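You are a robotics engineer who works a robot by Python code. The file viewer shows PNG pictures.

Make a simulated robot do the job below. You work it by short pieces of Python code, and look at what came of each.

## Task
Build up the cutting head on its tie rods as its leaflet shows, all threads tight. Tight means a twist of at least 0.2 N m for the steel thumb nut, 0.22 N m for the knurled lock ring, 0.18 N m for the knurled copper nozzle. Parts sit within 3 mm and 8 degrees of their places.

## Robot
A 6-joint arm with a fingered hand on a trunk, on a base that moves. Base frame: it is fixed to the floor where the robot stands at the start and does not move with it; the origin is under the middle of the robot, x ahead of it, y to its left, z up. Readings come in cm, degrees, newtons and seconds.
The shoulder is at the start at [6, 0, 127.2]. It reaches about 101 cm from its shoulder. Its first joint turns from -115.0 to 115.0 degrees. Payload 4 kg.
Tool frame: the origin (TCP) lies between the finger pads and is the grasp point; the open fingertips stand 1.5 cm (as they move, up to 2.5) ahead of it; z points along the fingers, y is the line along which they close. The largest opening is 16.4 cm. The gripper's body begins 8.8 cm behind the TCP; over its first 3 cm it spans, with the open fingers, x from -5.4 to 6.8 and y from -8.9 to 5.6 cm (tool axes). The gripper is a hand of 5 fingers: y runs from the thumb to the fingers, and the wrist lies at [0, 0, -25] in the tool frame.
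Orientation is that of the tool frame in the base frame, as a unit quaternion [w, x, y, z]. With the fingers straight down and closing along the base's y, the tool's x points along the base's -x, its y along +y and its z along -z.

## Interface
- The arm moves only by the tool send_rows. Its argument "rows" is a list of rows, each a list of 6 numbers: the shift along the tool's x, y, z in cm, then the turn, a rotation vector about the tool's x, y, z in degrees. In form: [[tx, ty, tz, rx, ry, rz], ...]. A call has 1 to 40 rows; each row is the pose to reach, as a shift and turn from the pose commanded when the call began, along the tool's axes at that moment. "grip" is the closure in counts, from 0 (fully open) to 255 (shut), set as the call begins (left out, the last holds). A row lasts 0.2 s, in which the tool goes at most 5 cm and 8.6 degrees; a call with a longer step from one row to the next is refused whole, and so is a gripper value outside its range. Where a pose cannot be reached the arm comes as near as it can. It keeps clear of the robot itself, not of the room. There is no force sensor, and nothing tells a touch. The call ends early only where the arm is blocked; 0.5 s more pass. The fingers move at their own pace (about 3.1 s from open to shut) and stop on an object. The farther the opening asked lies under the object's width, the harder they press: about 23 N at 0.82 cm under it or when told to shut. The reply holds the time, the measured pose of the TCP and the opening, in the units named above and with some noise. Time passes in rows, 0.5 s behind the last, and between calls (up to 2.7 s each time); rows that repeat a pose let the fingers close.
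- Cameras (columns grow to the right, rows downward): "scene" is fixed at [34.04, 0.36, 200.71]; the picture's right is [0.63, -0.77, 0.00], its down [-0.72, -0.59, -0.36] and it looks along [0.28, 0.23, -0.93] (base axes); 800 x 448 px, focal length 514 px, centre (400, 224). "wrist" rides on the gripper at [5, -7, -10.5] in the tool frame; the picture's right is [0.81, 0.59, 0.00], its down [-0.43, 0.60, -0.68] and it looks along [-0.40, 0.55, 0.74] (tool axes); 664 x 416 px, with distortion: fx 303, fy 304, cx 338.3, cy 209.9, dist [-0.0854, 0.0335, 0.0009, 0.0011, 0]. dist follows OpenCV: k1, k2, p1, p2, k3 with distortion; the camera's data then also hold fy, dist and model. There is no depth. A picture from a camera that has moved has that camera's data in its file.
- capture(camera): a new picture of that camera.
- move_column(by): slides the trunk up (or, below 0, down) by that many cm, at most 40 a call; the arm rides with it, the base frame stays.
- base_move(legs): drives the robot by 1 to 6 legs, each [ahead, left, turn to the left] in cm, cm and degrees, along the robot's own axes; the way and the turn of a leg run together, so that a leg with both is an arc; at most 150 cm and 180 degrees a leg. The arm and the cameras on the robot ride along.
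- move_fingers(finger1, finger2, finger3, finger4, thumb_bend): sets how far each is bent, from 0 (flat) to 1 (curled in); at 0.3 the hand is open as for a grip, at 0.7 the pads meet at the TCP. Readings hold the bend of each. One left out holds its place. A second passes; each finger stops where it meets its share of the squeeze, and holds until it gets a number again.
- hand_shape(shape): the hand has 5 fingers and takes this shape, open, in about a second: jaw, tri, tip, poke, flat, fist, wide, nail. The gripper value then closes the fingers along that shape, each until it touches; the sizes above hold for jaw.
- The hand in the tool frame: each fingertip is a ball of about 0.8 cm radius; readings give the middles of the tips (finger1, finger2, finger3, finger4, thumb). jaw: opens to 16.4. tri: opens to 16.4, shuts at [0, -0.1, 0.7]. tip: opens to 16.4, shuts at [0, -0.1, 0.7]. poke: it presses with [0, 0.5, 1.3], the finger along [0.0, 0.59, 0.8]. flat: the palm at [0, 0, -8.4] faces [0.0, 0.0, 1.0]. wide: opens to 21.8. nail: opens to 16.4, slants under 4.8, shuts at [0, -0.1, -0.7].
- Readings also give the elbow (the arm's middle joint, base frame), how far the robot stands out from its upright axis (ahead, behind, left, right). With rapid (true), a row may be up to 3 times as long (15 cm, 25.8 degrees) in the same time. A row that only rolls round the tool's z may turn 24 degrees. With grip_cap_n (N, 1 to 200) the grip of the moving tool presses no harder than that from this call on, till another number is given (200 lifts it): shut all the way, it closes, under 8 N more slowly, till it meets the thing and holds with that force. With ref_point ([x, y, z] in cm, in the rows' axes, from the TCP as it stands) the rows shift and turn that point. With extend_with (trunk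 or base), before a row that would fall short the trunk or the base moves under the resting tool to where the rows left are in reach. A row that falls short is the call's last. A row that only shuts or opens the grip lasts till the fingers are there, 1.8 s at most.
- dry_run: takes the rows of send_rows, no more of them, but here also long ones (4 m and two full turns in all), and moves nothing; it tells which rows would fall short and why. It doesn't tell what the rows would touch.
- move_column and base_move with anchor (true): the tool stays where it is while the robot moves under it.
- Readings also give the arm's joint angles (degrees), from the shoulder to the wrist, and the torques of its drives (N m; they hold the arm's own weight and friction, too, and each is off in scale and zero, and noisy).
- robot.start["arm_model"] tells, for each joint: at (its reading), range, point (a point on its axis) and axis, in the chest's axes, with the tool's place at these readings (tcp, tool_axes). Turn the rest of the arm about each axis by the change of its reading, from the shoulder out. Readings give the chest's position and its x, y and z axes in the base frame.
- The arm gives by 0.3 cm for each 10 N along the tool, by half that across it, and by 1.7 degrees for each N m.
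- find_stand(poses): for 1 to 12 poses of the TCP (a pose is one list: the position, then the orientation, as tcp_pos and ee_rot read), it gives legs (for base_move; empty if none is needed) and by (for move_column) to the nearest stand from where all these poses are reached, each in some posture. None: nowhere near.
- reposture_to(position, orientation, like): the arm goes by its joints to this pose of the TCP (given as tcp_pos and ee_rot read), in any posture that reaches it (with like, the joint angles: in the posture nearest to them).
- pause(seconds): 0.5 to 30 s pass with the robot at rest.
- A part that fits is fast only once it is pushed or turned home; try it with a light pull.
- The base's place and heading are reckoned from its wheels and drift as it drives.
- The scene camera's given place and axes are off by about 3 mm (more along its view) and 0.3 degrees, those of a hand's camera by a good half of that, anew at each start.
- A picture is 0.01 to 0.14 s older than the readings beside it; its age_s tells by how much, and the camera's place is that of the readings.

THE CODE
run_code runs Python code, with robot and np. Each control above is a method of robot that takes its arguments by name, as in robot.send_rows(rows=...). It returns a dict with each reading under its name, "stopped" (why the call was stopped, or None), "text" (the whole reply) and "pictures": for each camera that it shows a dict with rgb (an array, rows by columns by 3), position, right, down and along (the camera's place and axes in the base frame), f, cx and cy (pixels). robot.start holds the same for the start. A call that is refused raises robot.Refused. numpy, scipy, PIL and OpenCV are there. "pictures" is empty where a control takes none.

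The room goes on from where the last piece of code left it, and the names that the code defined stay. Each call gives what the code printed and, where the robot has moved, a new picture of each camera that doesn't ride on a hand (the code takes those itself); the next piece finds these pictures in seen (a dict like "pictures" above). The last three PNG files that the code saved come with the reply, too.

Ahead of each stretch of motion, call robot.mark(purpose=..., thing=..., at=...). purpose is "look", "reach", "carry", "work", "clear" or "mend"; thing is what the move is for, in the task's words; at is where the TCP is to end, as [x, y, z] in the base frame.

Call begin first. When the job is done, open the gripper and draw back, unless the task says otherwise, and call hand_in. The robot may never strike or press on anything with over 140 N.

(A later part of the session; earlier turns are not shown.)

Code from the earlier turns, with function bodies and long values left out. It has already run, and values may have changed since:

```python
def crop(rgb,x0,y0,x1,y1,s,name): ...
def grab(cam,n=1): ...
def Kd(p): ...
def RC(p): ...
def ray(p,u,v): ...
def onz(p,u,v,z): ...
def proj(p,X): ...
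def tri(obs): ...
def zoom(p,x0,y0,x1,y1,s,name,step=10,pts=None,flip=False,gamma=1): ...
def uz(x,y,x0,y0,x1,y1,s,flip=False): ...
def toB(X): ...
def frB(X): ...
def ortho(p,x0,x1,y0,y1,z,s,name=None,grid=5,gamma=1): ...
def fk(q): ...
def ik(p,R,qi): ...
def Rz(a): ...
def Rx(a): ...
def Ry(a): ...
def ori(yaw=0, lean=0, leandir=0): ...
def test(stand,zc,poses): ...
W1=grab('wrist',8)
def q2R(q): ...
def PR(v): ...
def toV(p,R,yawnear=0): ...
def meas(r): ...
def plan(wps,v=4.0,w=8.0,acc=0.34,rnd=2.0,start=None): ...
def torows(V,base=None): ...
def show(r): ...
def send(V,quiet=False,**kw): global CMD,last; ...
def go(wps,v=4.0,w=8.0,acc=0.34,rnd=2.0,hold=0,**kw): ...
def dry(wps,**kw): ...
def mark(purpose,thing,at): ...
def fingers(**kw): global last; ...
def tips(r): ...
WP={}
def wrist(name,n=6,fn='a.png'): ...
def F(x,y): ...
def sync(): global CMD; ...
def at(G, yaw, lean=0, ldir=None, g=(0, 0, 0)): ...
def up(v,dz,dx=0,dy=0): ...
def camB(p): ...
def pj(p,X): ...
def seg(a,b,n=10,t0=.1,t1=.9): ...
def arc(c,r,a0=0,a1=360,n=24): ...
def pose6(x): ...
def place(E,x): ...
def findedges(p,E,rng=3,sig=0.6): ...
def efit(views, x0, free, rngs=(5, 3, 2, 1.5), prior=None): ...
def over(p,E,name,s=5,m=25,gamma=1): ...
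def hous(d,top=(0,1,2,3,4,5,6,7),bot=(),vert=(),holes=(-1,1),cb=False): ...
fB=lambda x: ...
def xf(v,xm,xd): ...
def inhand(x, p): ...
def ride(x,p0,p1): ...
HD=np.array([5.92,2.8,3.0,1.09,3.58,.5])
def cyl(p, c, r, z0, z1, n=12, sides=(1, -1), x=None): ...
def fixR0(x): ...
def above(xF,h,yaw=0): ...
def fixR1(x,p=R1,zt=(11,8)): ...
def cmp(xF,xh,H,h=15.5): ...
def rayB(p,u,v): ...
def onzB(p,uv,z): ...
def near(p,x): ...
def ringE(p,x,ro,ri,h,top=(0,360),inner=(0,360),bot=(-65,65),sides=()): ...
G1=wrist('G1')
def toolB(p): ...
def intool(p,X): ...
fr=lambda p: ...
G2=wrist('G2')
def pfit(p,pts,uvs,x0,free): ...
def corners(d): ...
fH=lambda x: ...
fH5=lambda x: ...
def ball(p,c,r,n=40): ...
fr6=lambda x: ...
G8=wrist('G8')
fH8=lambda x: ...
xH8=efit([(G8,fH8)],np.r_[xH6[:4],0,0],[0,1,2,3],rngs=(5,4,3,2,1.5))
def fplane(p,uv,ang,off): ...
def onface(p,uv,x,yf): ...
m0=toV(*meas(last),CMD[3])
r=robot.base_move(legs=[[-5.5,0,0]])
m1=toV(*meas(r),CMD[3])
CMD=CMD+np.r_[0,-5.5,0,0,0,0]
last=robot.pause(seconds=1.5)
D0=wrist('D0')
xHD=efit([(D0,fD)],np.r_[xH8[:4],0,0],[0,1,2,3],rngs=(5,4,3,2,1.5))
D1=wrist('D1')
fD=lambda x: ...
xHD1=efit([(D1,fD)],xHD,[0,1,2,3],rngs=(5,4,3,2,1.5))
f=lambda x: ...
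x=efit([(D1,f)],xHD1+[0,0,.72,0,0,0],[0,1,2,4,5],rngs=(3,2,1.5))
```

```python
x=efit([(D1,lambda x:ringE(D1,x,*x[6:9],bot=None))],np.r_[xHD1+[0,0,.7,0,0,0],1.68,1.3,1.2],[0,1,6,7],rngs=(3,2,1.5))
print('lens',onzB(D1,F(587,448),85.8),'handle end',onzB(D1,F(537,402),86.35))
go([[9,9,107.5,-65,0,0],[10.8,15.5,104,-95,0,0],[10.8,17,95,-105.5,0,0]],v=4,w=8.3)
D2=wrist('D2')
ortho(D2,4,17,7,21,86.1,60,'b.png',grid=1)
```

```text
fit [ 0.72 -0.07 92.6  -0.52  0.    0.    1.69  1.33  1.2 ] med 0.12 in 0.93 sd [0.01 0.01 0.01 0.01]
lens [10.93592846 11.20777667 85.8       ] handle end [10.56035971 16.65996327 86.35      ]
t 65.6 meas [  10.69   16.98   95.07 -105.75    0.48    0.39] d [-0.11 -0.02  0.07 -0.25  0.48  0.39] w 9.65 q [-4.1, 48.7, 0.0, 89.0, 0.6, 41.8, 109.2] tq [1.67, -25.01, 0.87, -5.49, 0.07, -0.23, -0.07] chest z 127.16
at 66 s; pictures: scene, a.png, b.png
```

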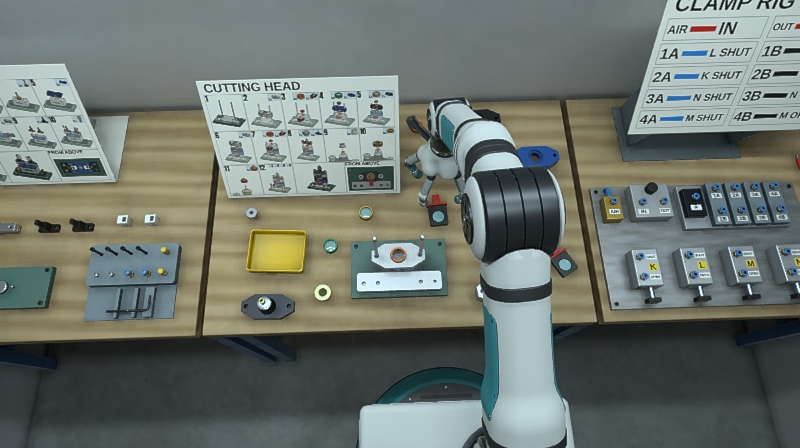

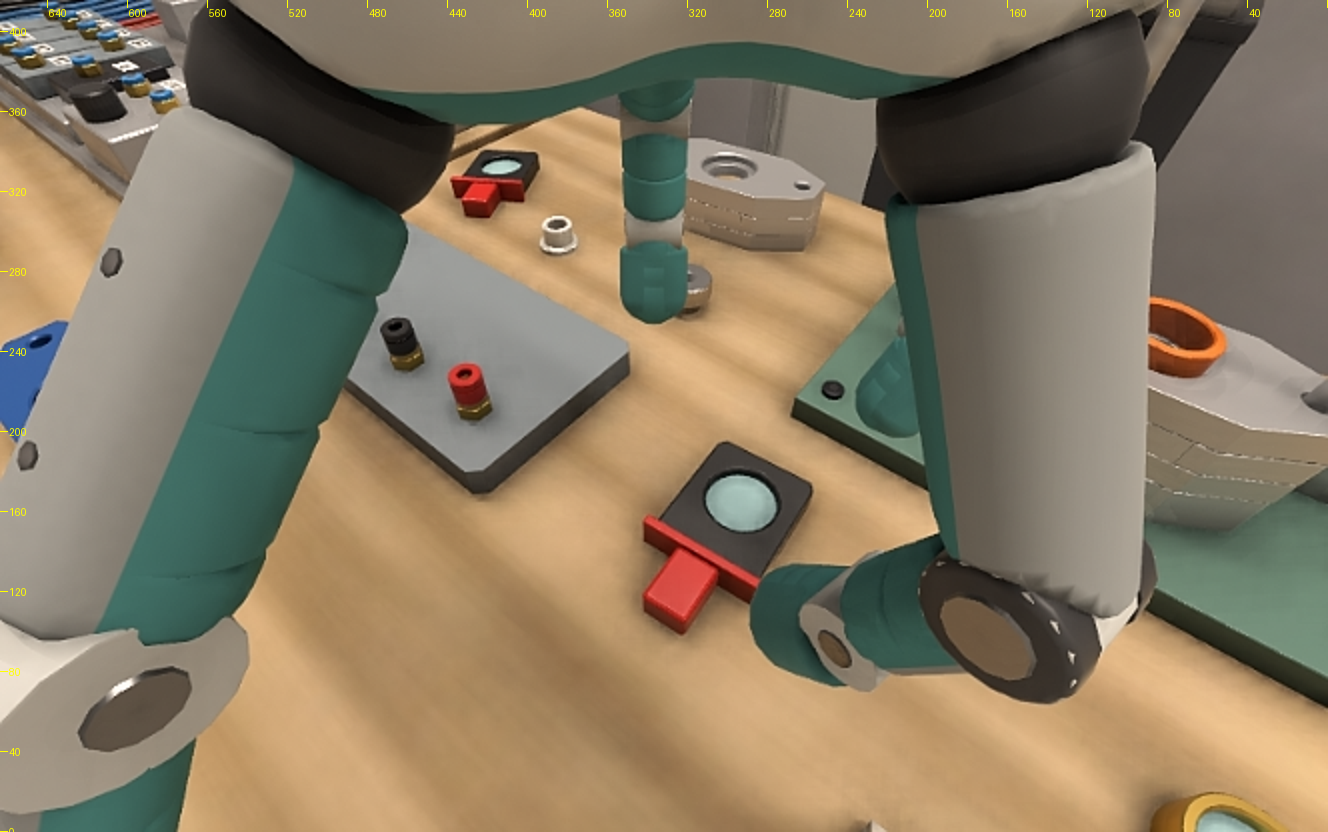

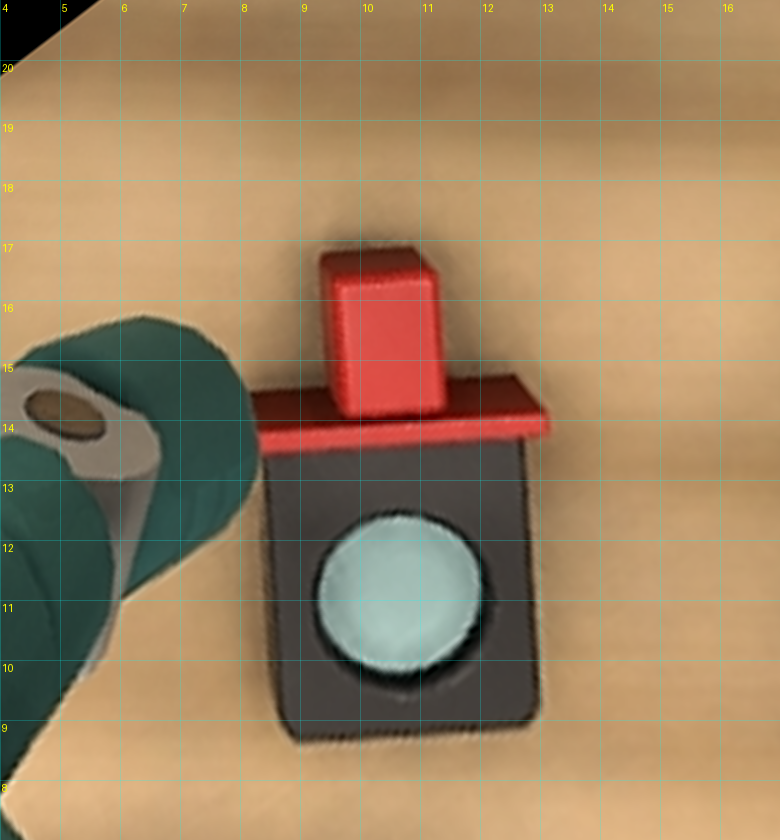

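```python
def drw(d,names):
    bw,bl,bt,pw,pt,ph,hw,hl,hh=d;z=bt/2;Y=-pt-hl
    D={'bR':([bw,.3,z],[bw,bl-.3,z]),'bL':([-bw,.3,z],[-bw,bl-.3,z]),'bN':([-bw+.3,bl,z],[bw-.3,bl,z]),
       'bRb':([bw,.3,-z],[bw,bl-.3,-z]),'bLb':([-bw,.3,-z],[-bw,bl-.3,-z]),'bNb':([-bw+.3,bl,-z],[bw-.3,bl,-z]),
       'pI':([-pw,0,ph],[pw,0,ph]),'pO':([-pw,-pt,ph],[pw,-pt,ph]),'pBL':([-pw,-pt,-ph],[-hw-.3,-pt,-ph]),'pBR':([hw+.6,-pt,-ph],[pw,-pt,-ph]),
       'pVL':([-pw,-pt,-ph],[-pw,-pt,ph]),'pVR':([pw,-pt,-ph],[pw,-pt,ph]),'pEL':([-pw,-pt,ph],[-pw,0,ph]),'pER':([pw,-pt,ph],[pw,0,ph]),
       'hL':([-hw,Y,hh],[-hw,-pt,hh]),'hR':([hw,Y,hh],[hw,-pt,hh]),'hE':([-hw,Y,hh],[hw,Y,hh]),'hEb':([-hw,Y,-hh],[hw,Y,-hh]),'hRb':([hw,Y,-hh],[hw,-pt,-hh]),'hLb':([-hw,Y,-hh],[-hw,-pt,-hh]),
       'hVL':([-hw,Y,-hh],[-hw,Y,hh]),'hVR':([hw,Y,-hh],[hw,Y,hh])}
    E=[]
    for n in names:
        n,t0,t1=(n,.1,.9) if isinstance(n,str) else n
        a,b=D[n];E.append(seg(a,b,max(3,int(3*np.linalg.norm(np.array(a)-b))),t0,t1))
    return np.concatenate(E)
x0=[10.6,13.75,85.7,183,3,0,2.15,5.0,1.0,2.5,.3,.8,.85,2.25,.6]
nD2=['bL','bR','bN',('pI',.05,.85),('pO',.05,.85),'pBL','pVL','hL','hR','hE','hEb','hRb','hVL']
nD1=['bL' ,'bR','bRb',('bN',.5,.95),('bNb',.5,.95),'pO','hL','hR','hE','pVR']
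nD1=[('bL',.05,.5)]+nD1[1:]
x=efit([(D2,lambda x:place(drw(x[6:],nD2),x))],x0,[0,1,3],rngs=(4,3,2))
xa=efit([(D1,lambda x:place(drw(x[6:],nD1),x))],x,[0,1],rngs=(3,2))
xd=efit([(D2,lambda x:place(drw(x[6:],nD2),x)),(D1,lambda x:place(drw(x[6:],nD1),x))],x,[0,1,2,3,4]+list(range(6,15)),rngs=(2.5,2,1.5,1.5))
over(D2,place(drw(xd[6:],nD2),xd),'a.png',s=10,m=8);over(D1,place(drw(xd[6:],nD1),xd),'b.png',s=12,m=8)
```

```text
fit [ 10.55  14.04  85.7  182.44   3.     0.     2.15   5.     1.     2.5    0.3    0.8    0.85   2.25   0.6 ] med 0.38 in 0.65 sd [0.01 0.01 0.16]
fit [ 10.66  13.94  85.7  182.44   3.     0.     2.15   5.     1.     2.5    0.3    0.8    0.85   2.25   0.6 ] med 0.26 in 0.81 sd [0.01 0.01]
Traceback (most recent call last):
  File "code46", line 21, in <module>
    xd=efit([(D2,lambda x:place(drw(x[6:],nD2),x)),(D1,lambda x:place(drw(x[6:],nD1),x))],x,[0,1,2,3,4]+list(range(6,15)),rngs=(2.5,2,1.5,1.5))
  File "code15", line 45, in efit
    s=least_squares(res,x[free],loss='cauchy',f_scale=.5,diff_step=None,x_scale='jac');x[free]=s.x
  File "code15", line 42, in res
    o=[((pj(p,f(z)[:,:3])-q)*n).sum(1)*w for (p,f),(q,n,w) in zip(views,obs)]
         ~~~~~~~~~~~~~~~~^~
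ValueError: operands could not be broadcast together with shapes (1299,2) (106,2)
at 66 s; pictures: none, as the robot has not moved
```

```python
def drw(d,names):
    bw,bl,bt,pw,pt,ph,hw,hl,hh=d;z=bt/2;Y=-pt-hl
    D={'bR':([bw,.3,z],[bw,bl-.3,z]),'bL':([-bw,.3,z],[-bw,bl-.3,z]),'bN':([-bw+.3,bl,z],[bw-.3,bl,z]),
       'bRb':([bw,.3,-z],[bw,bl-.3,-z]),'bLb':([-bw,.3,-z],[-bw,bl-.3,-z]),'bNb':([-bw+.3,bl,-z],[bw-.3,bl,-z]),
       'pI':([-pw,0,ph],[pw,0,ph]),'pO':([-pw,-pt,ph],[pw,-pt,ph]),'pBL':([-pw,-pt,-ph],[-hw-.3,-pt,-ph]),'pBR':([hw+.6,-pt,-ph],[pw,-pt,-ph]),
       'pVL':([-pw,-pt,-ph],[-pw,-pt,ph]),'pVR':([pw,-pt,-ph],[pw,-pt,ph]),'pEL':([-pw,-pt,ph],[-pw,0,ph]),'pER':([pw,-pt,ph],[pw,0,ph]),
       'hL':([-hw,Y,hh],[-hw,-pt,hh]),'hR':([hw,Y,hh],[hw,-pt,hh]),'hE':([-hw,Y,hh],[hw,Y,hh]),'hEb':([-hw,Y,-hh],[hw,Y,-hh]),'hRb':([hw,Y,-hh],[hw,-pt,-hh]),'hLb':([-hw,Y,-hh],[-hw,-pt,-hh]),
       'hVL':([-hw,Y,-hh],[-hw,Y,hh]),'hVR':([hw,Y,-hh],[hw,Y,hh])}
    E=[]
    for n in names:
        n,t0,t1=(n,.1,.9) if isinstance(n,str) else n
        a,b=D[n];E.append(seg(a,b,12 if n[0]=='b' or n in('pI','pO') else 6,t0,t1))
    return np.concatenate(E)
xd=efit([(D2,lambda x:place(drw(x[6:15],nD2),x)),(D1,lambda x:place(drw(x[6:15],nD1),x[:6]+np.r_[x[15:17],0,0,0,0]))],np.r_[x,.1,-.1],[0,1,2,3,4]+list(range(6,17)),rngs=(2.5,2,1.5,1.5),prior=lambda z:np.array([z[15],z[16]])*10)
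over(D2,place(drw(xd[6:15],nD2),xd),'a.png',s=10,m=8);over(D1,place(drw(xd[6:15],nD1),xd[:6]+np.r_[xd[15:17],0,0,0,0]),'b.png',s=12,m=8)
```

```text
fit [ 10.62  13.83  85.53 183.18  -0.94   0.     2.22   4.96   0.95   2.53   0.36   0.73   0.83   2.38   0.83   0.06  -0.01] med 0.11 in 0.97 sd [0.01 0.02 0.04 0.12 0.41 0.01 0.02 0.03 0.01 0.01 0.03 0.01 0.02 0.02 0.01 0.03]
at 66 s; pictures: a.png, b.png
```

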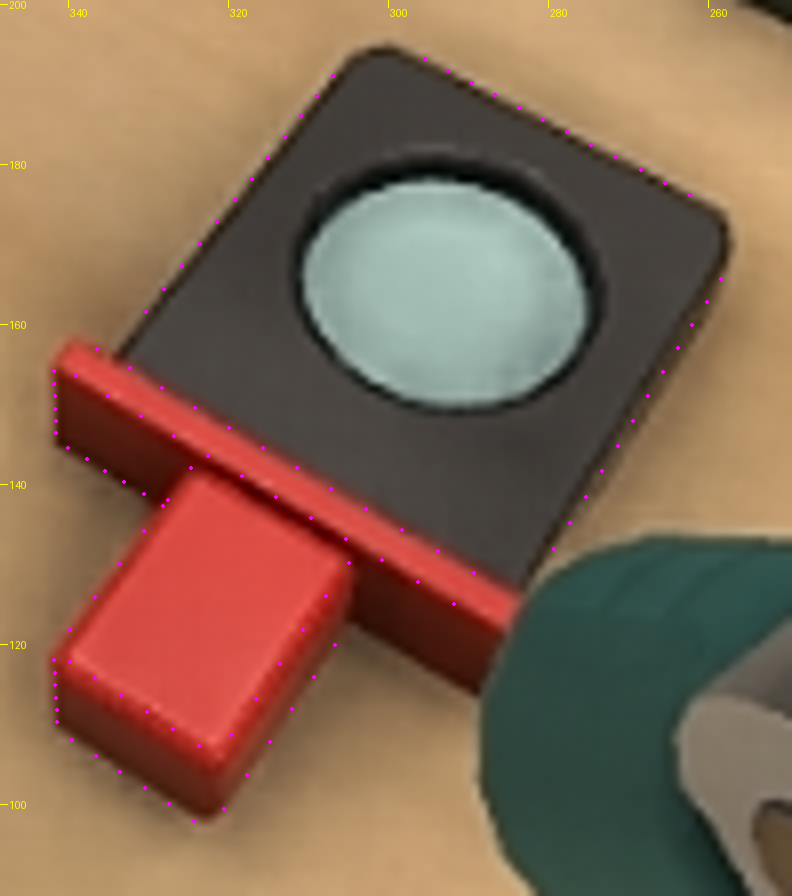

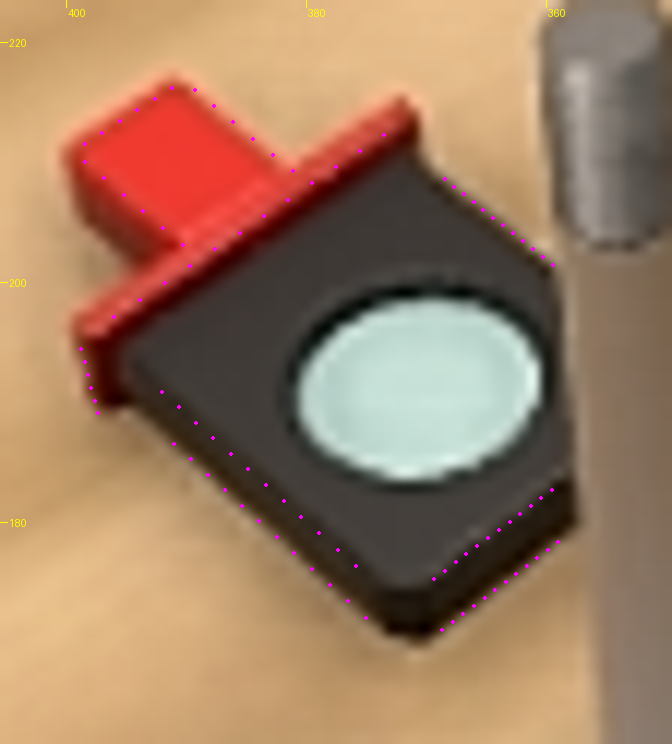

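```python
def drw(d,names):
    # origin: top face of the body, at the plate's inner face
    bw,bl,bt,pw,pt,p1,p0,hw,hl,h1,h0,rc,yc=d;Y=-pt-hl
    D={'bR':([bw,.3,0],[bw,bl-.3,0]),'bL':([-bw,.3,0],[-bw,bl-.3,0]),'bN':([-bw+.3,bl,0],[bw-.3,bl,0]),
       'bRb':([bw,.3,-bt],[bw,bl-.3,-bt]),'bLb':([-bw,.3,-bt],[-bw,bl-.3,-bt]),'bNb':([-bw+.3,bl,-bt],[bw-.3,bl,-bt]),
       'pI':([-pw,0,p1],[pw,0,p1]),'pO':([-pw,-pt,p1],[pw,-pt,p1]),'pBL':([-pw,-pt,p0],[-hw-.5,-pt,p0]),'pBR':([hw+.6,-pt,p0],[pw,-pt,p0]),
       'pVL':([-pw,-pt,p0],[-pw,-pt,p1]),'pVR':([pw,-pt,p0],[pw,-pt,p1]),'pEL':([-pw,-pt,p1],[-pw,0,p1]),'pER':([pw,-pt,p1],[pw,0,p1]),
       'hL':([-hw,Y,h1],[-hw,-pt,h1]),'hR':([hw,Y,h1],[hw,-pt,h1]),'hE':([-hw,Y,h1],[hw,Y,h1]),'hEb':([-hw,Y,h0],[hw,Y,h0]),'hRb':([hw,Y,h0],[hw,-pt,h0]),'hLb':([-hw,Y,h0],[-hw,-pt,h0]),
       'hVL':([-hw,Y,h0],[-hw,Y,h1]),'hVR':([hw,Y,h0],[hw,Y,h1])}
    E=[]
    for n in names:
        n,t0,t1=(n,.1,.9) if isinstance(n,str) else n
        if n=='c': E.append(arc([0,yc,0],rc,t0,t1,14));continue
        a,b=D[n];E.append(seg(a,b,12 if n[0]=='b' or n in('pI','pO') else 6,t0,t1))
    return np.concatenate(E)
G7=WP['G7'];G3=WP['G3']
d0=[2.17,4.95,1.05,2.53,.33,.35,-1.05,.85,2.3,.25,-1.0,1.42,2.6]
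vs=[(D2,nD2+[('c',-120,-20)]),(D1,[('bL',.05,.5),'bR','bRb',('bN',.5,.95),('bNb',.5,.95),'pO','pI','hL','hR','hE','pVR',('c',10,100)]),
    (G7,['bL','bR','bN',('bRb',.1,.6),('bNb',.05,.5),('pO',.3,.95),('pI',.3,.95),'hL','hR','hE','pVR','hVR',('c',10,100)]),
    (W1,['bL','bR','bN','bLb','pO','hL','hR','hE',('c',130,230)])]
xs=[]
for p,n in vs: xs.append(efit([(p,lambda x:place(drw(d0,n),x))],[10.62,13.83,86.0,183.1,0,0],[0,1],rngs=(3,2,1.5)))
x0=np.r_[xs[0],d0,np.concatenate([(x-xs[0])[:2] for x in xs[1:]])]
off=lambda x,i:np.r_[x[19+2*i-2:19+2*i],0,0,0,0] if i else 0
xd=efit([(p,lambda x,n=n,i=i:place(drw(x[6:19],n),x[:6]+off(x,i))) for i,(p,n) in enumerate(vs)],x0,[0,1,2,3,4]+list(range(6,25)),rngs=(2,1.5,1.5,1.5),prior=lambda z:z[19:]*10)
for i,f in [(0,'a'),(2,'b'),(3,'c')]: over(vs[i][0],place(drw(xd[6:19],vs[i][1]),xd[:6]+off(xd,i)),f+'.png',s=12,m=8,gamma=.7)
```

```text
fit [ 10.62  13.9   86.   183.1    0.     0.  ] med 0.51 in 0.73 sd [0.01 0.01]
fit [ 10.71  13.89  86.   183.1    0.     0.  ] med 0.22 in 0.77 sd [0.01 0.01]
fit [ 10.6   13.86  86.   183.1    0.     0.  ] med 0.33 in 0.77 sd [0.01 0.01]
fit [ 10.6   13.68  86.   183.1    0.     0.  ] med 0.1 in 0.82 sd [0.01 0.02]
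fit [ 10.62  13.91  86.05 183.54   0.1    0.     2.19   5.08   1.01   2.47   0.33   0.32  -1.15   0.84   2.34   0.24  -1.26   1.44   2.82   0.05   0.09  -0.06   0.01  -0.    -0.22] med 0.11 in 0.9 sd [0.01 0.01 0.02 0.09 0.24 0.01 0.01 0.02 0.01 0.01 0.02 0.03 0.01 0.01 0.03 0.04 0.01 0.01 0.01 0.02 0.01 0.03 0.02 0.03]
at 66 s; pictures: a.png, b.png, c.png
```

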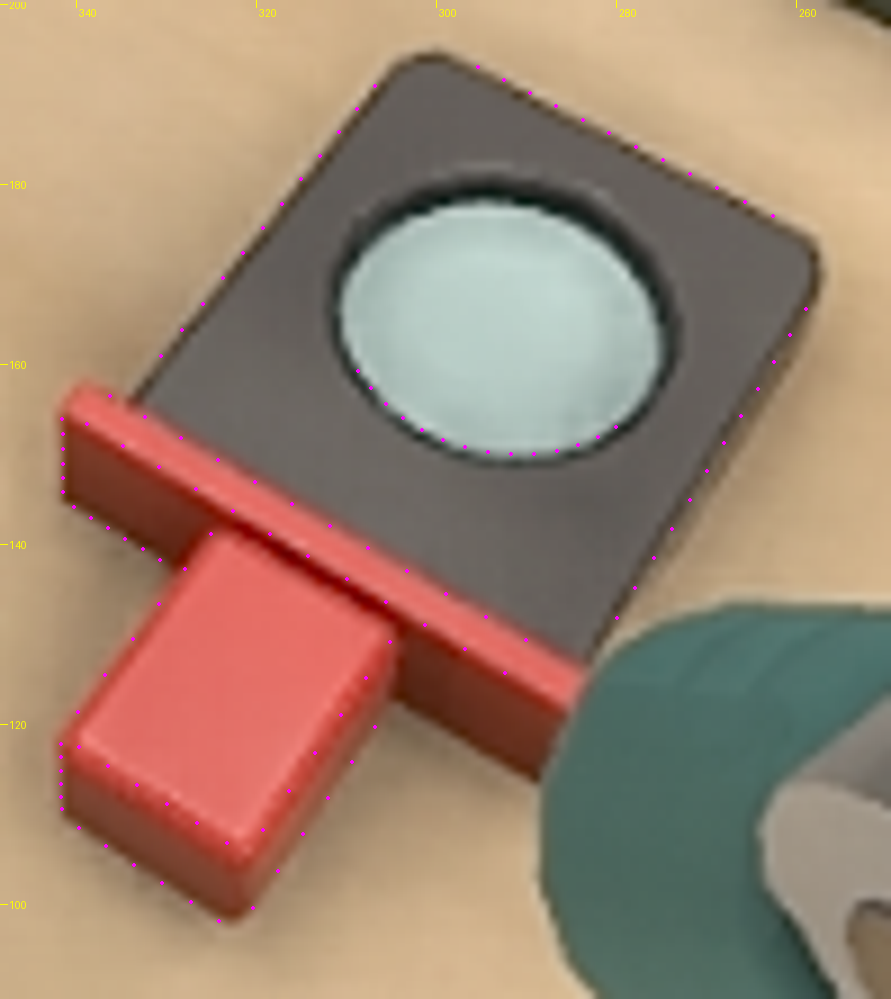

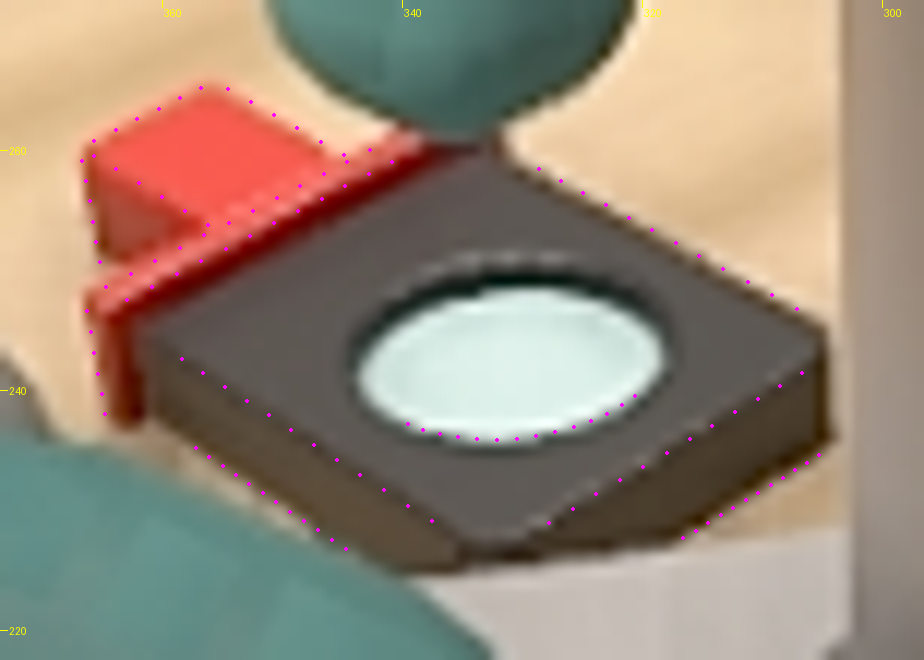

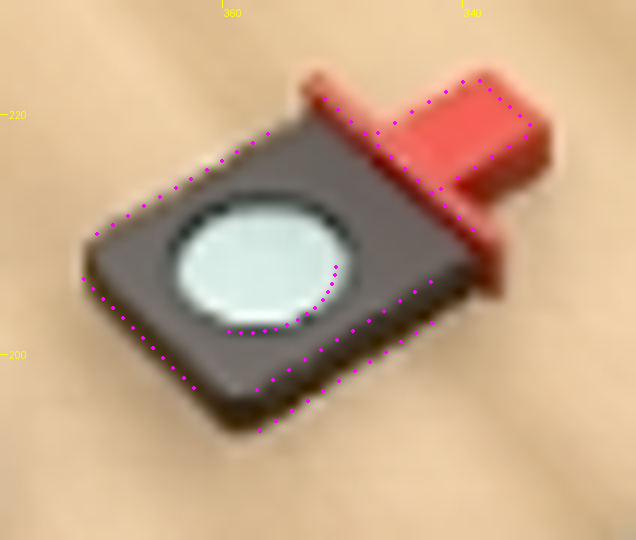

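```python
DD=np.array([2.18,5.05,1.05,2.48,.33,.33,-1.08,.84,2.33,.24,-1.15,1.44,2.8]);xdr=np.array([10.63,13.9,86.03,183.3,0,0])
CMD=CMD+np.array([-.1,0,.06,-.22,.35,.38])
gD=np.array([-3.9,1.27,.9])
t,R=pose6(xdr);G=t+R@[0,1.4,0];G[2]=85.97
tg=at(G,-104.7,0,g=gD);print(tg)
go([up(tg,3),tg],v=3,grip_cap_n=14)
D3=wrist('D3')
nD3=['bL','bN',('pI',.05,.7),('pO',.05,.7),'pBL','pVL','hL','hR','hE','hEb','hVL',('c',-120,-20)]
x=efit([(D3,lambda x:place(drw(DD,nD3),x))],xdr,[0,1,2,3],rngs=(5,3,2,1.5))
over(D3,place(drw(DD,nD3),x),'b.png',s=8,m=30,gamma=.7)
t,R=toolB(D3);T=np.array(last['fingertips'])@R.T+t;t,R=pose6(x);print((T-t)@R)
```

```text
[  10.47181558   16.59693828   86.87       -104.7          -0.           -0.        ]
t 67.0 meas [  10.56   16.46   86.87 -104.69    0.05    0.1 ] d [ 0.09 -0.14  0.    0.01  0.05  0.1 ] w 9.63 q [-4.3, 58.1, 0.0, 86.0, 0.4, 35.8, 108.6] tq [0.91, -27.26, 0.81, -4.81, 0.08, -0.23, 0.03] chest z 127.16 
fit [ 10.57  14.    86.01 183.49   0.     0.  ] med 0.13 in 0.98 sd [0.01 0.01 0.01 0.08]
[[ -0.01742521 -14.12207139   2.01111974]
 [-10.96060562  -5.95569645   1.90518241]
 [ -3.71206887   2.6147546    0.19352133]
 [  3.84228343   2.61313579   0.30056726]
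 [  4.21489071  -3.84341307   0.52515703]]
at 67 s; pictures: scene, a.png, b.png
```

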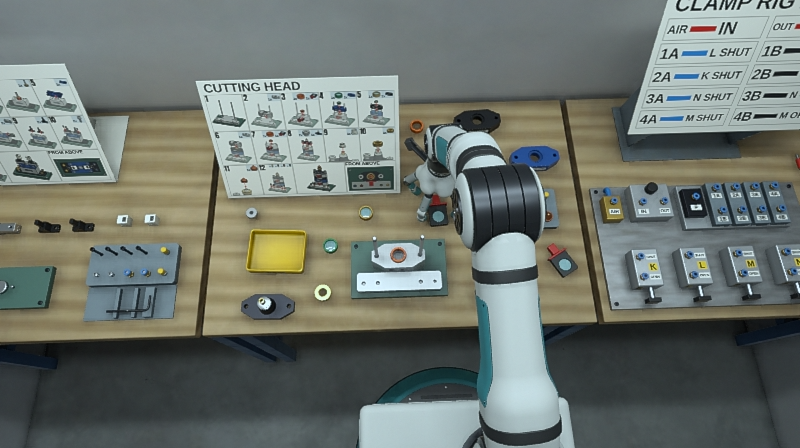

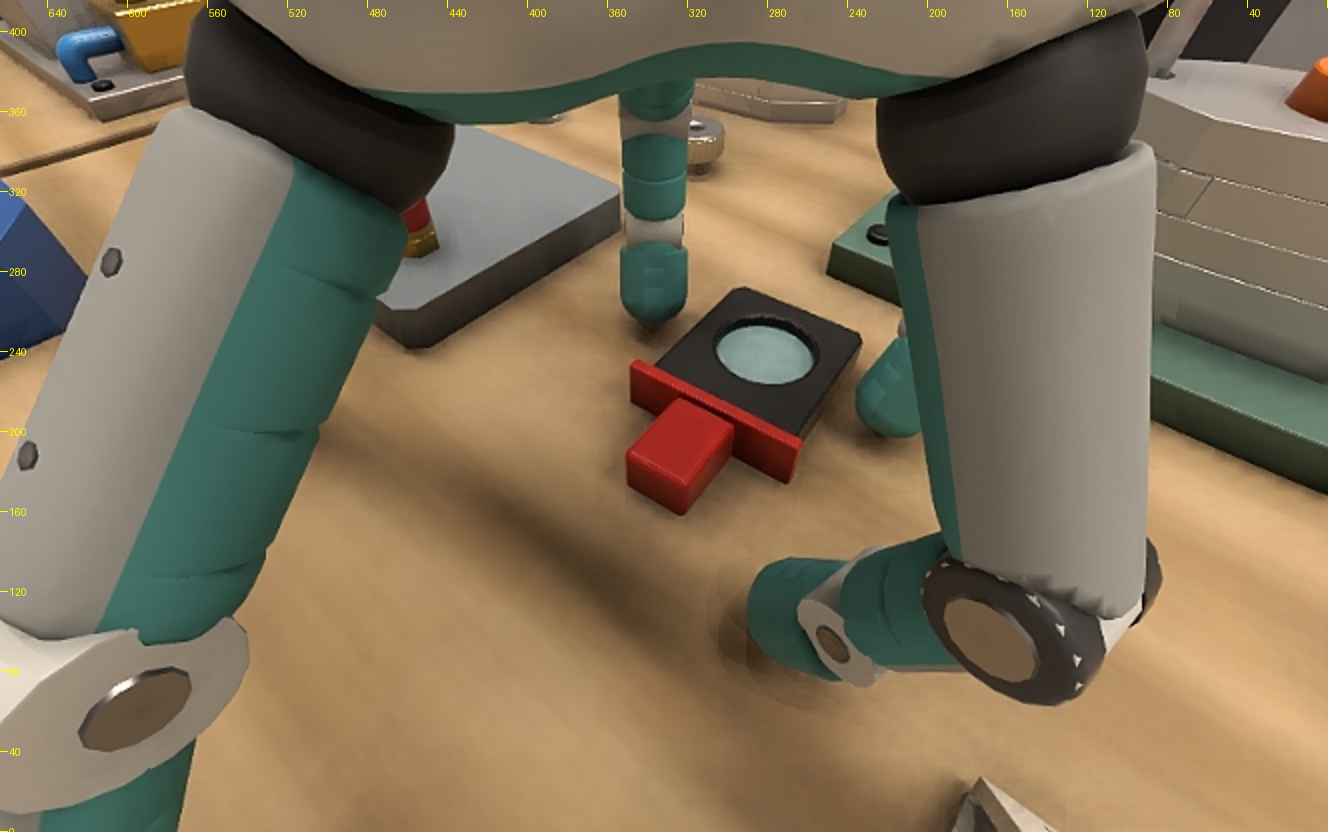

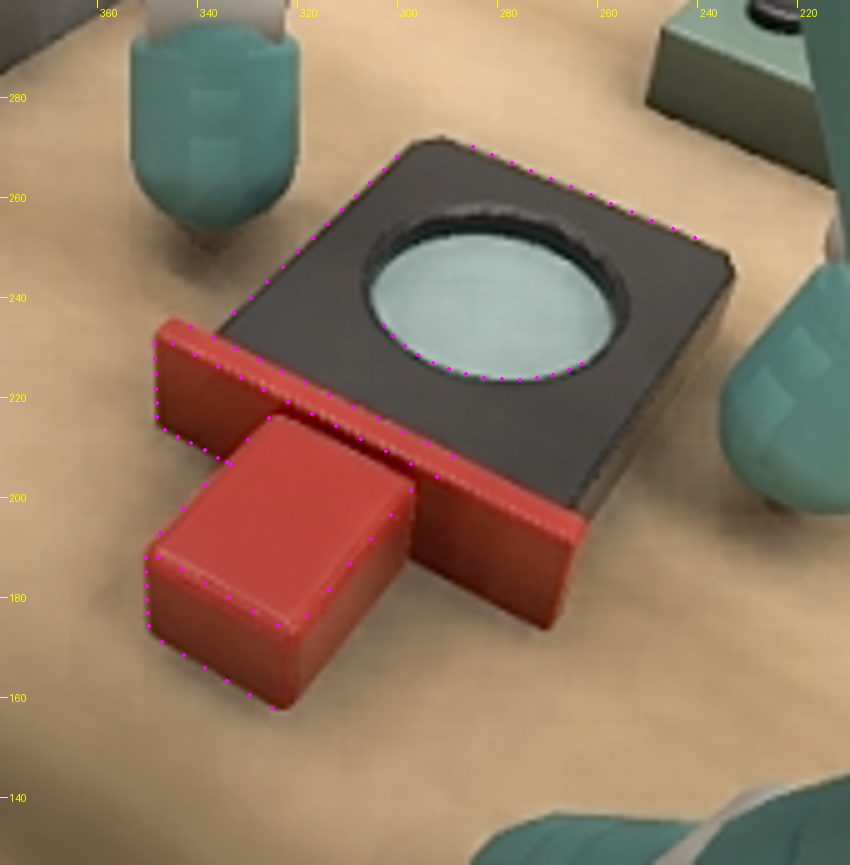

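```python
go([up(CMD,-.15,-.06,.2)],v=1,quiet=True)
fingers(finger3=0.6,finger4=0.6)
last=robot.pause(seconds=.6);tips(last);show(last)
D4=wrist('D4')
nD4=[('bL',.6,.95),('bR',.7,.95),'bN',('pI',.05,.95),('pO',.05,.95),'pBL','pBR','pVL','pVR','hL','hR','hE','hEb','hRb','hVL',('c',-120,-20)]
x4=efit([(D4,lambda x:place(drw(DD,nD4),x))],x+[0,.3,0,0,0,0],[0,1,3],rngs=(6,4,3))
x4=efit([(D4,lambda x:place(drw(DD,nD4),x))],x4,range(6),rngs=(3,2,1.5))
over(D4,place(drw(DD,nD4),x4),'b.png',s=8,m=30,gamma=.7)
t,R=toolB(D4);T=np.array(last['fingertips'])@R.T+t;t,R=pose6(x4);print((T-t)@R)
```

```text
bend [0.08, 0.08, 0.5, 0.51, 0.5] r [11.65 11.55  4.77  4.58  4.55] z [-1.02 -0.97  0.94  0.91  0.48] lat [ 0.01 -0.01  0.13 -0.17  0.  ] w 9.67
bend [0.08, 0.08, 0.5, 0.51, 0.5] r [11.65 11.55  4.77  4.63  4.58] z [-1.02 -0.97  0.94  0.86  0.5 ] lat [ 0.01 -0.01  0.13 -0.    0.01] w 9.68
t 69.4 meas [  10.51   16.7    86.8  -104.69    0.05    0.1 ] d [ 0.1  -0.1   0.08  0.01  0.05  0.1 ] w 9.68 q [-4.4, 58.5, 0.0, 85.3, 0.3, 36.2, 108.7] tq [1.53, -25.97, 0.8, -4.88, 0.14, -0.22, -0.09] chest z 127.16 
fit [ 10.72  14.41  86.01 182.68   0.     0.  ] med 0.2 in 0.93 sd [0.   0.   0.07]
fit [ 10.73  14.4   86.   182.8    0.33  -0.04] med 0.17 in 0.99 sd [0.01 0.01 0.02 0.07 0.1  0.14]
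[[  0.30885007 -13.89972861   1.73443992]
 [-10.75607767  -5.89852728   1.68699265]
 [ -2.72660143   1.52222958  -0.14461292]
 [  2.89614204   1.52979818  -0.04117916]
 [  4.57751728  -3.60677682   0.29464004]]
at 69 s; pictures: scene, a.png, b.png
```

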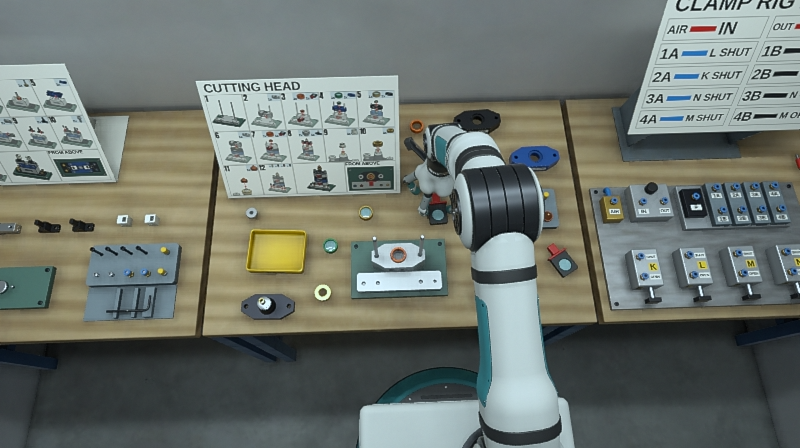

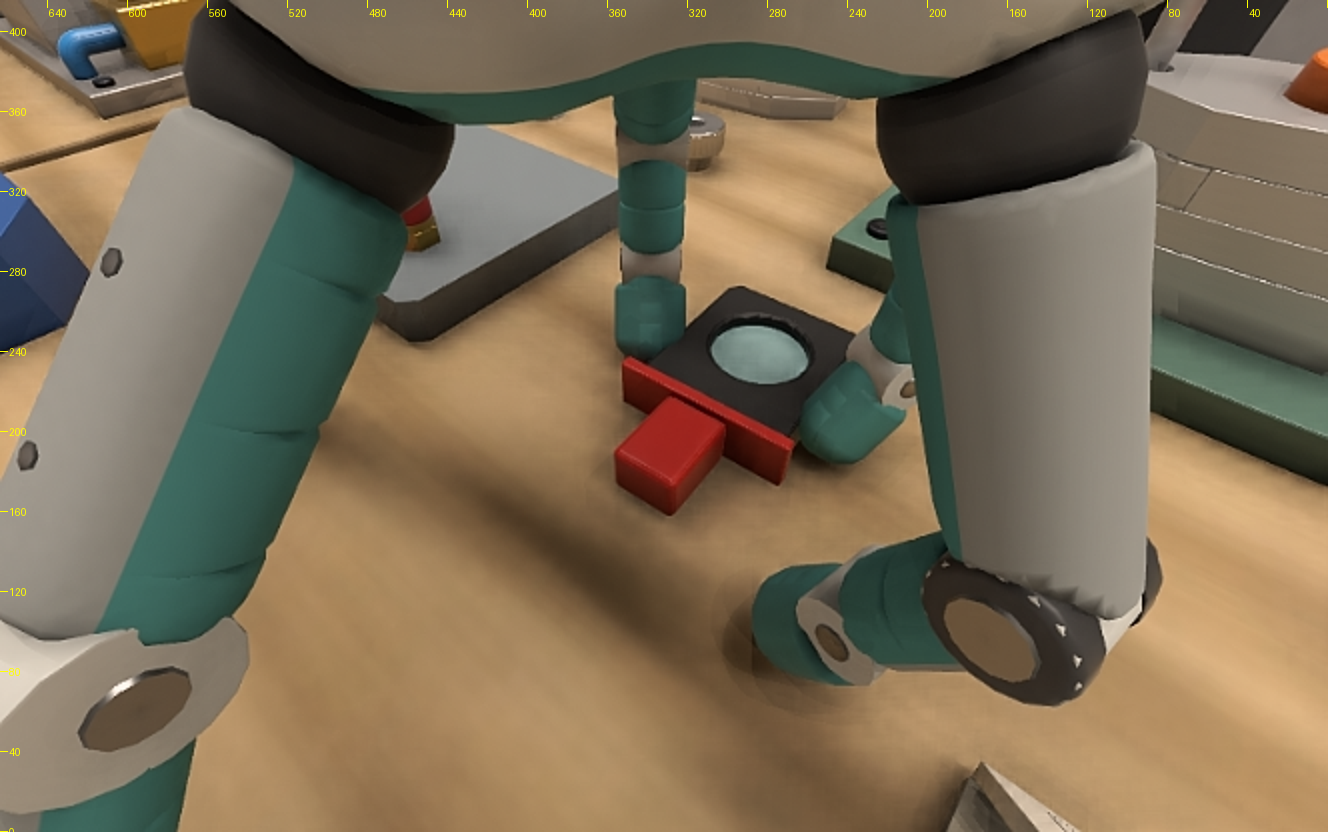

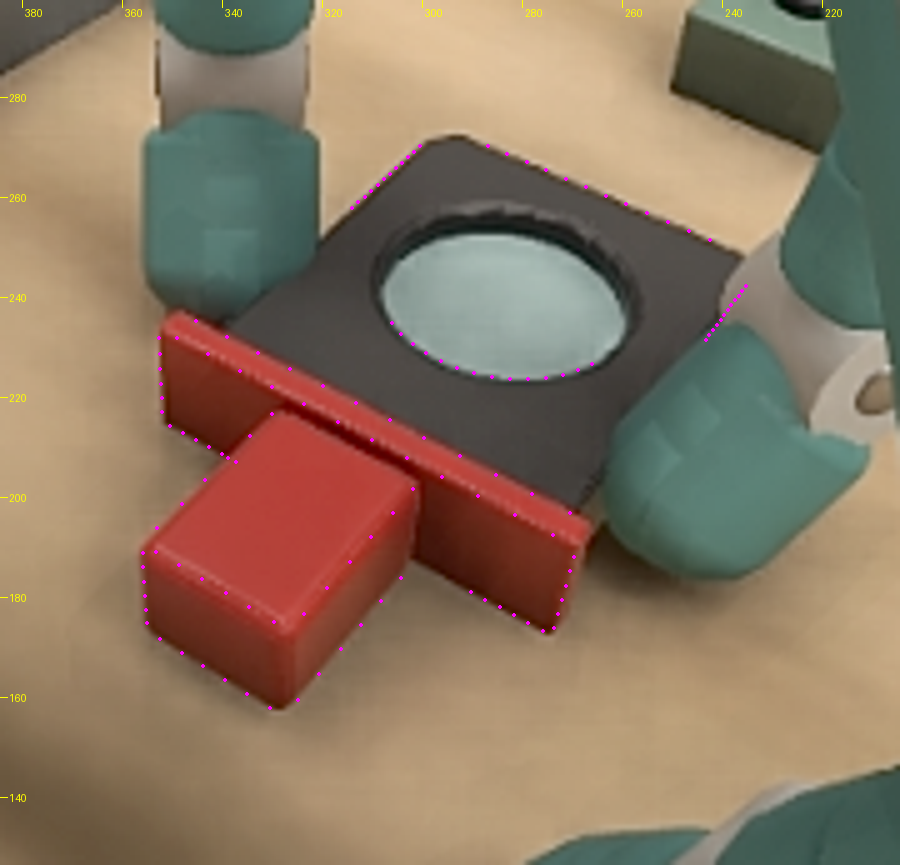

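```python
xSl=np.array([.68,-.05,91.87,-.53,0,0])
def drawer_at(xS,depth,dz=0):
    t,R=pose6(xS);return np.r_[t+R@[0,-2.8-5.05+depth,-1.275+dz],xS[3],xS[4],xS[5]]
x4[4]=x4[4]/2
xt=drawer_at(xSl,-1.0,0);xt[3]+=360
tg=xf(CMD,x4,xt);print(tg)
mark('carry','first window drawer',up(tg,0,0,2.4))
w=[up(CMD,8),[11,13,107,-85,0,0],[8,-2,108.5,0,0,0],[2,-12.5,106,60,0,0],up(tg,7,0,-1),tg]
dry(w)
go(w,v=4,w=8.3)
tips(last)
D5=wrist('D5')
```

```text
[  0.77281063 -11.31284493  91.30869947  71.96823237   0.16190612  -0.0530797 ]
29 rows
every row is in reach
fingertips at the last pose, as now bent (base frame): [[43.5, 6.5, 92.3], [42.2, 20.1, 92.3], [53.1, 18.9, 90.4], [56.8, 14.6, 90.4], [54.0, 10.0, 90.8]]
t 75.6 meas [  0.72 -11.37  91.42  72.03   0.11   0.2 ] d [-0.05 -0.06  0.11  0.06 -0.05  0.25] w 9.68 q [-24.5, 31.6, 0.0, 136.5, 1.1, 11.7, -48.8] tq [1.04, -17.26, 0.83, -2.53, -0.04, -0.08, 0.01] chest z 127.15 
bend [0.08, 0.08, 0.5, 0.51, 0.5] r [11.65 11.55  4.78  4.63  4.58] z [-1.02 -0.97  0.89  0.86  0.5 ] lat [ 0.01 -0.01  0.16 -0.    0.01] w 9.68
at 76 s; pictures: scene, a.png
```

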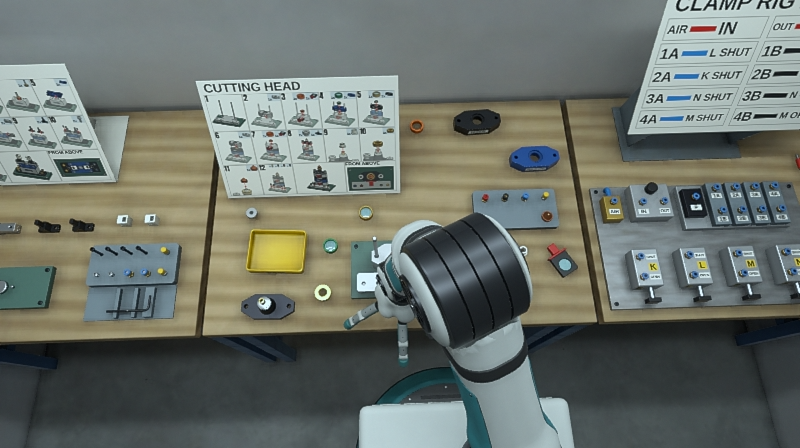

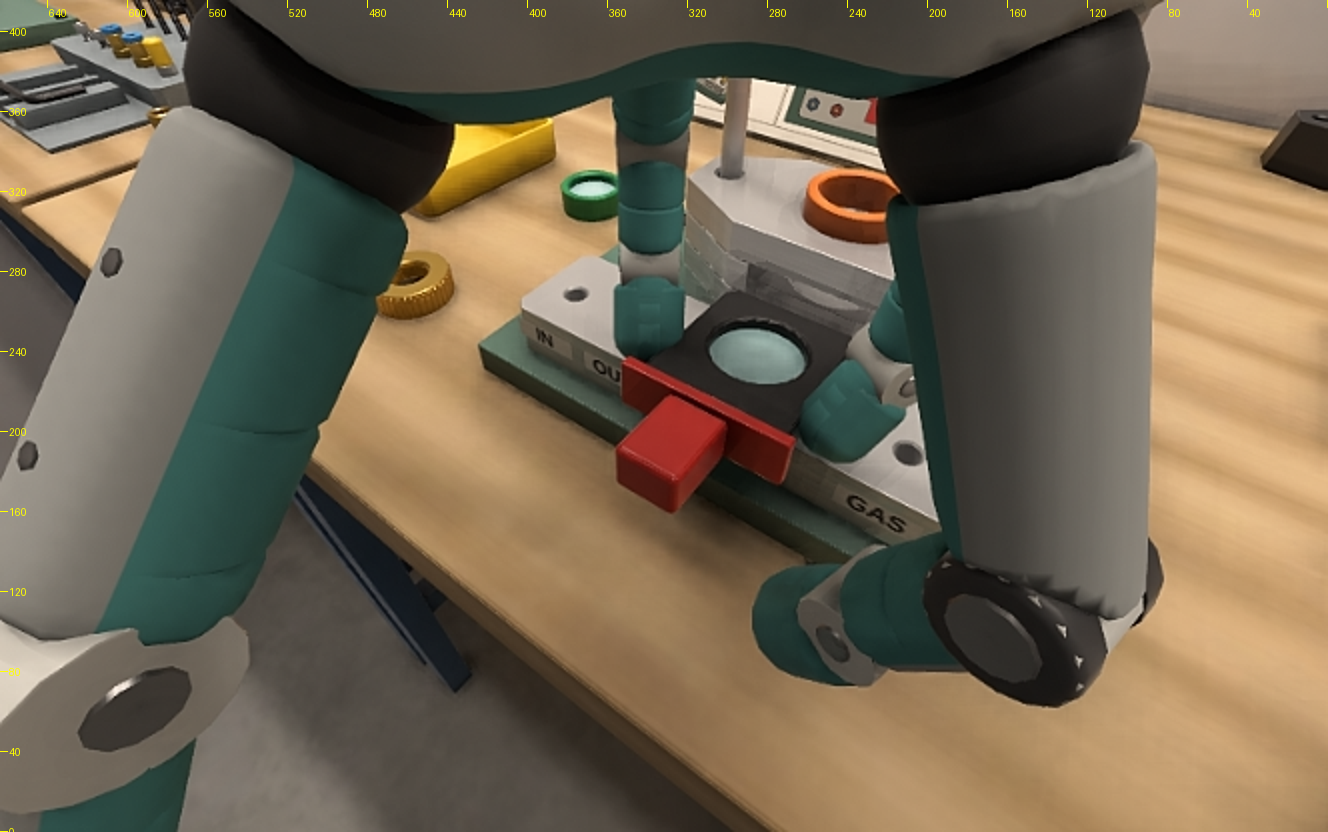

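```python
nD=[('bL',.6,.95),('bN',.05,.9),('pI',.05,.95),('pO',.05,.95),'pBL','pBR','pVL','pVR','hL','hR','hE','hEb','hRb','hVL',('c',-120,-20)]
x5=efit([(D5,lambda x:place(drw(DD,nD),x))],ride(x4,D4,D5),range(6),rngs=(4,3,2,1.5));print(ride(x4,D4,D5).round(2))
def fSl(x,p,man=True):
    E=[place(hous(HD,top=(0,(1,.05,.65),(6,.05,.6),7),vert=(),holes=()),x),cyl(p,(-4.8,0),.4,.5,3,8,x=x)]
    E.append(place(np.r_[seg([-2.25,-2.8,-1.2],[.8,-2.8,-1.2],10),seg([-2.25,-2.8,-1.2],[-2.25,-2.8,-2.3],6)],x))
    if man: E.append(place(np.r_[arc([-8,-5.2,-3.6],.44,n=12),arc([4.8,-5.2,-3.6],.46,n=12)],x))
    return np.concatenate(E)
xs5=efit([(D5,lambda x:fSl(x,D5))],xSl,[0,1,2,3],rngs=(4,3,2,1.5))
over(D5,np.r_[fSl(xs5,D5),place(drw(DD,nD),x5)],'b.png',s=8,m=10,gamma=.7)
def rel(xo,xs,pts):
    t,R=pose6(xo);ts,Rs=pose6(xs);return ((np.array(pts,float)@R.T+t-ts)@Rs).round(2)
print(rel(x5,xs5,[[-2.18,5.05,0],[2.18,5.05,0],[0,0,0]]))
```

```text
fit [  0.7   -9.04  90.51 360.18  -2.78   0.26] med 0.15 in 0.93 sd [0.01 0.01 0.02 0.07 0.1  0.15]
[  0.71  -9.08  90.51 359.44  -0.21   0.38]
fit [ 0.74 -0.09 91.81 -0.76  0.    0.  ] med 0.13 in 0.88 sd [0.01 0.02 0.01 0.1 ]
[[-2.18 -3.94 -1.53]
 [ 2.18 -3.87 -1.55]
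 [ 0.09 -8.95 -1.3 ]]
at 76 s; pictures: b.png
```

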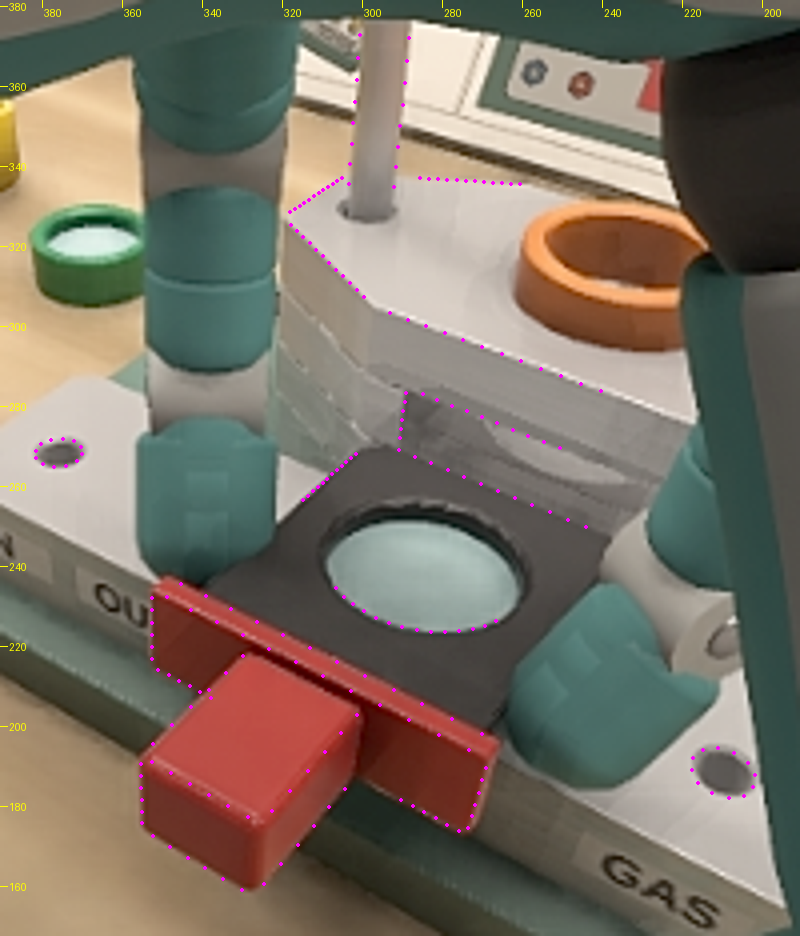

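```python
xt=drawer_at(xs5,-.3);xt[3]+=360;xt[4]=-.25
tg=xf(CMD,x5,xt);print(tg)
go([tg],v=1,w=2)
D6=wrist('D6',fn=None)
x6=efit([(D6,lambda x:place(drw(DD,nD),x))],ride(x5,D5,D6),range(6),rngs=(3,2,1.5));print(ride(x5,D5,D6).round(2))
def fSl(x,p,man=True):
    E=[place(hous(HD,top=(0,(1,.05,.65),(6,.05,.6),7),vert=(),holes=()),x),cyl(p,(-4.8,0),.4,.5,3,8,x=x)]
    if man: E.append(place(np.r_[arc([-8,-5.2,-3.6],.44,n=12),arc([4.8,-5.2,-3.6],.46,n=12)],x))
    return np.concatenate(E)
xs6=efit([(D6,lambda x:fSl(x,D6))],xs5,[0,1,2,3],rngs=(4,3,2,1.5))
print(rel(x6,xs6,[[-2.18,5.05,0],[2.18,5.05,0],[0,0,0]]))
zoom(D6,225,225,335,320,10,'b.png',flip=True,gamma=.7,pts=pj(D6,place(np.r_[seg([-2.25,-2.8,-1.2],[.8,-2.8,-1.2],10,0,1),seg([-2.25,-2.8,-1.2],[-2.25,-2.8,-2.4],6,0,1)],xs6)[:,:3]))
```

```text
[  0.65672026 -10.54662372  91.2322147   71.03232578   2.68697341  -0.36052101]
t 76.5 meas [  0.85 -10.53  91.29  71.22   2.56  -0.16] d [ 0.19  0.01  0.06  0.19 -0.13  0.2 ] w 9.68 q [-25.0, 31.5, 0.0, 136.9, -7.1, 9.3, -39.5] tq [1.03, -17.33, 0.81, -2.17, -0.03, -0.21, 0.02] chest z 127.15 
fit [  0.66  -8.17  90.62 359.64  -0.27   0.05] med 0.15 in 0.98 sd [0.01 0.02 0.02 0.08 0.1  0.13]
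[  0.66  -8.18  90.63 359.44  -0.2    0.05]
fit [ 0.75 -0.02 91.83 -0.97  0.    0.  ] med 0.18 in 0.82 sd [0.01 0.02 0.01 0.12]
[[-2.19 -3.12 -1.23]
 [ 2.17 -3.07 -1.23]
 [ 0.05 -8.14 -1.21]]
at 77 s; pictures: scene, b.png
```

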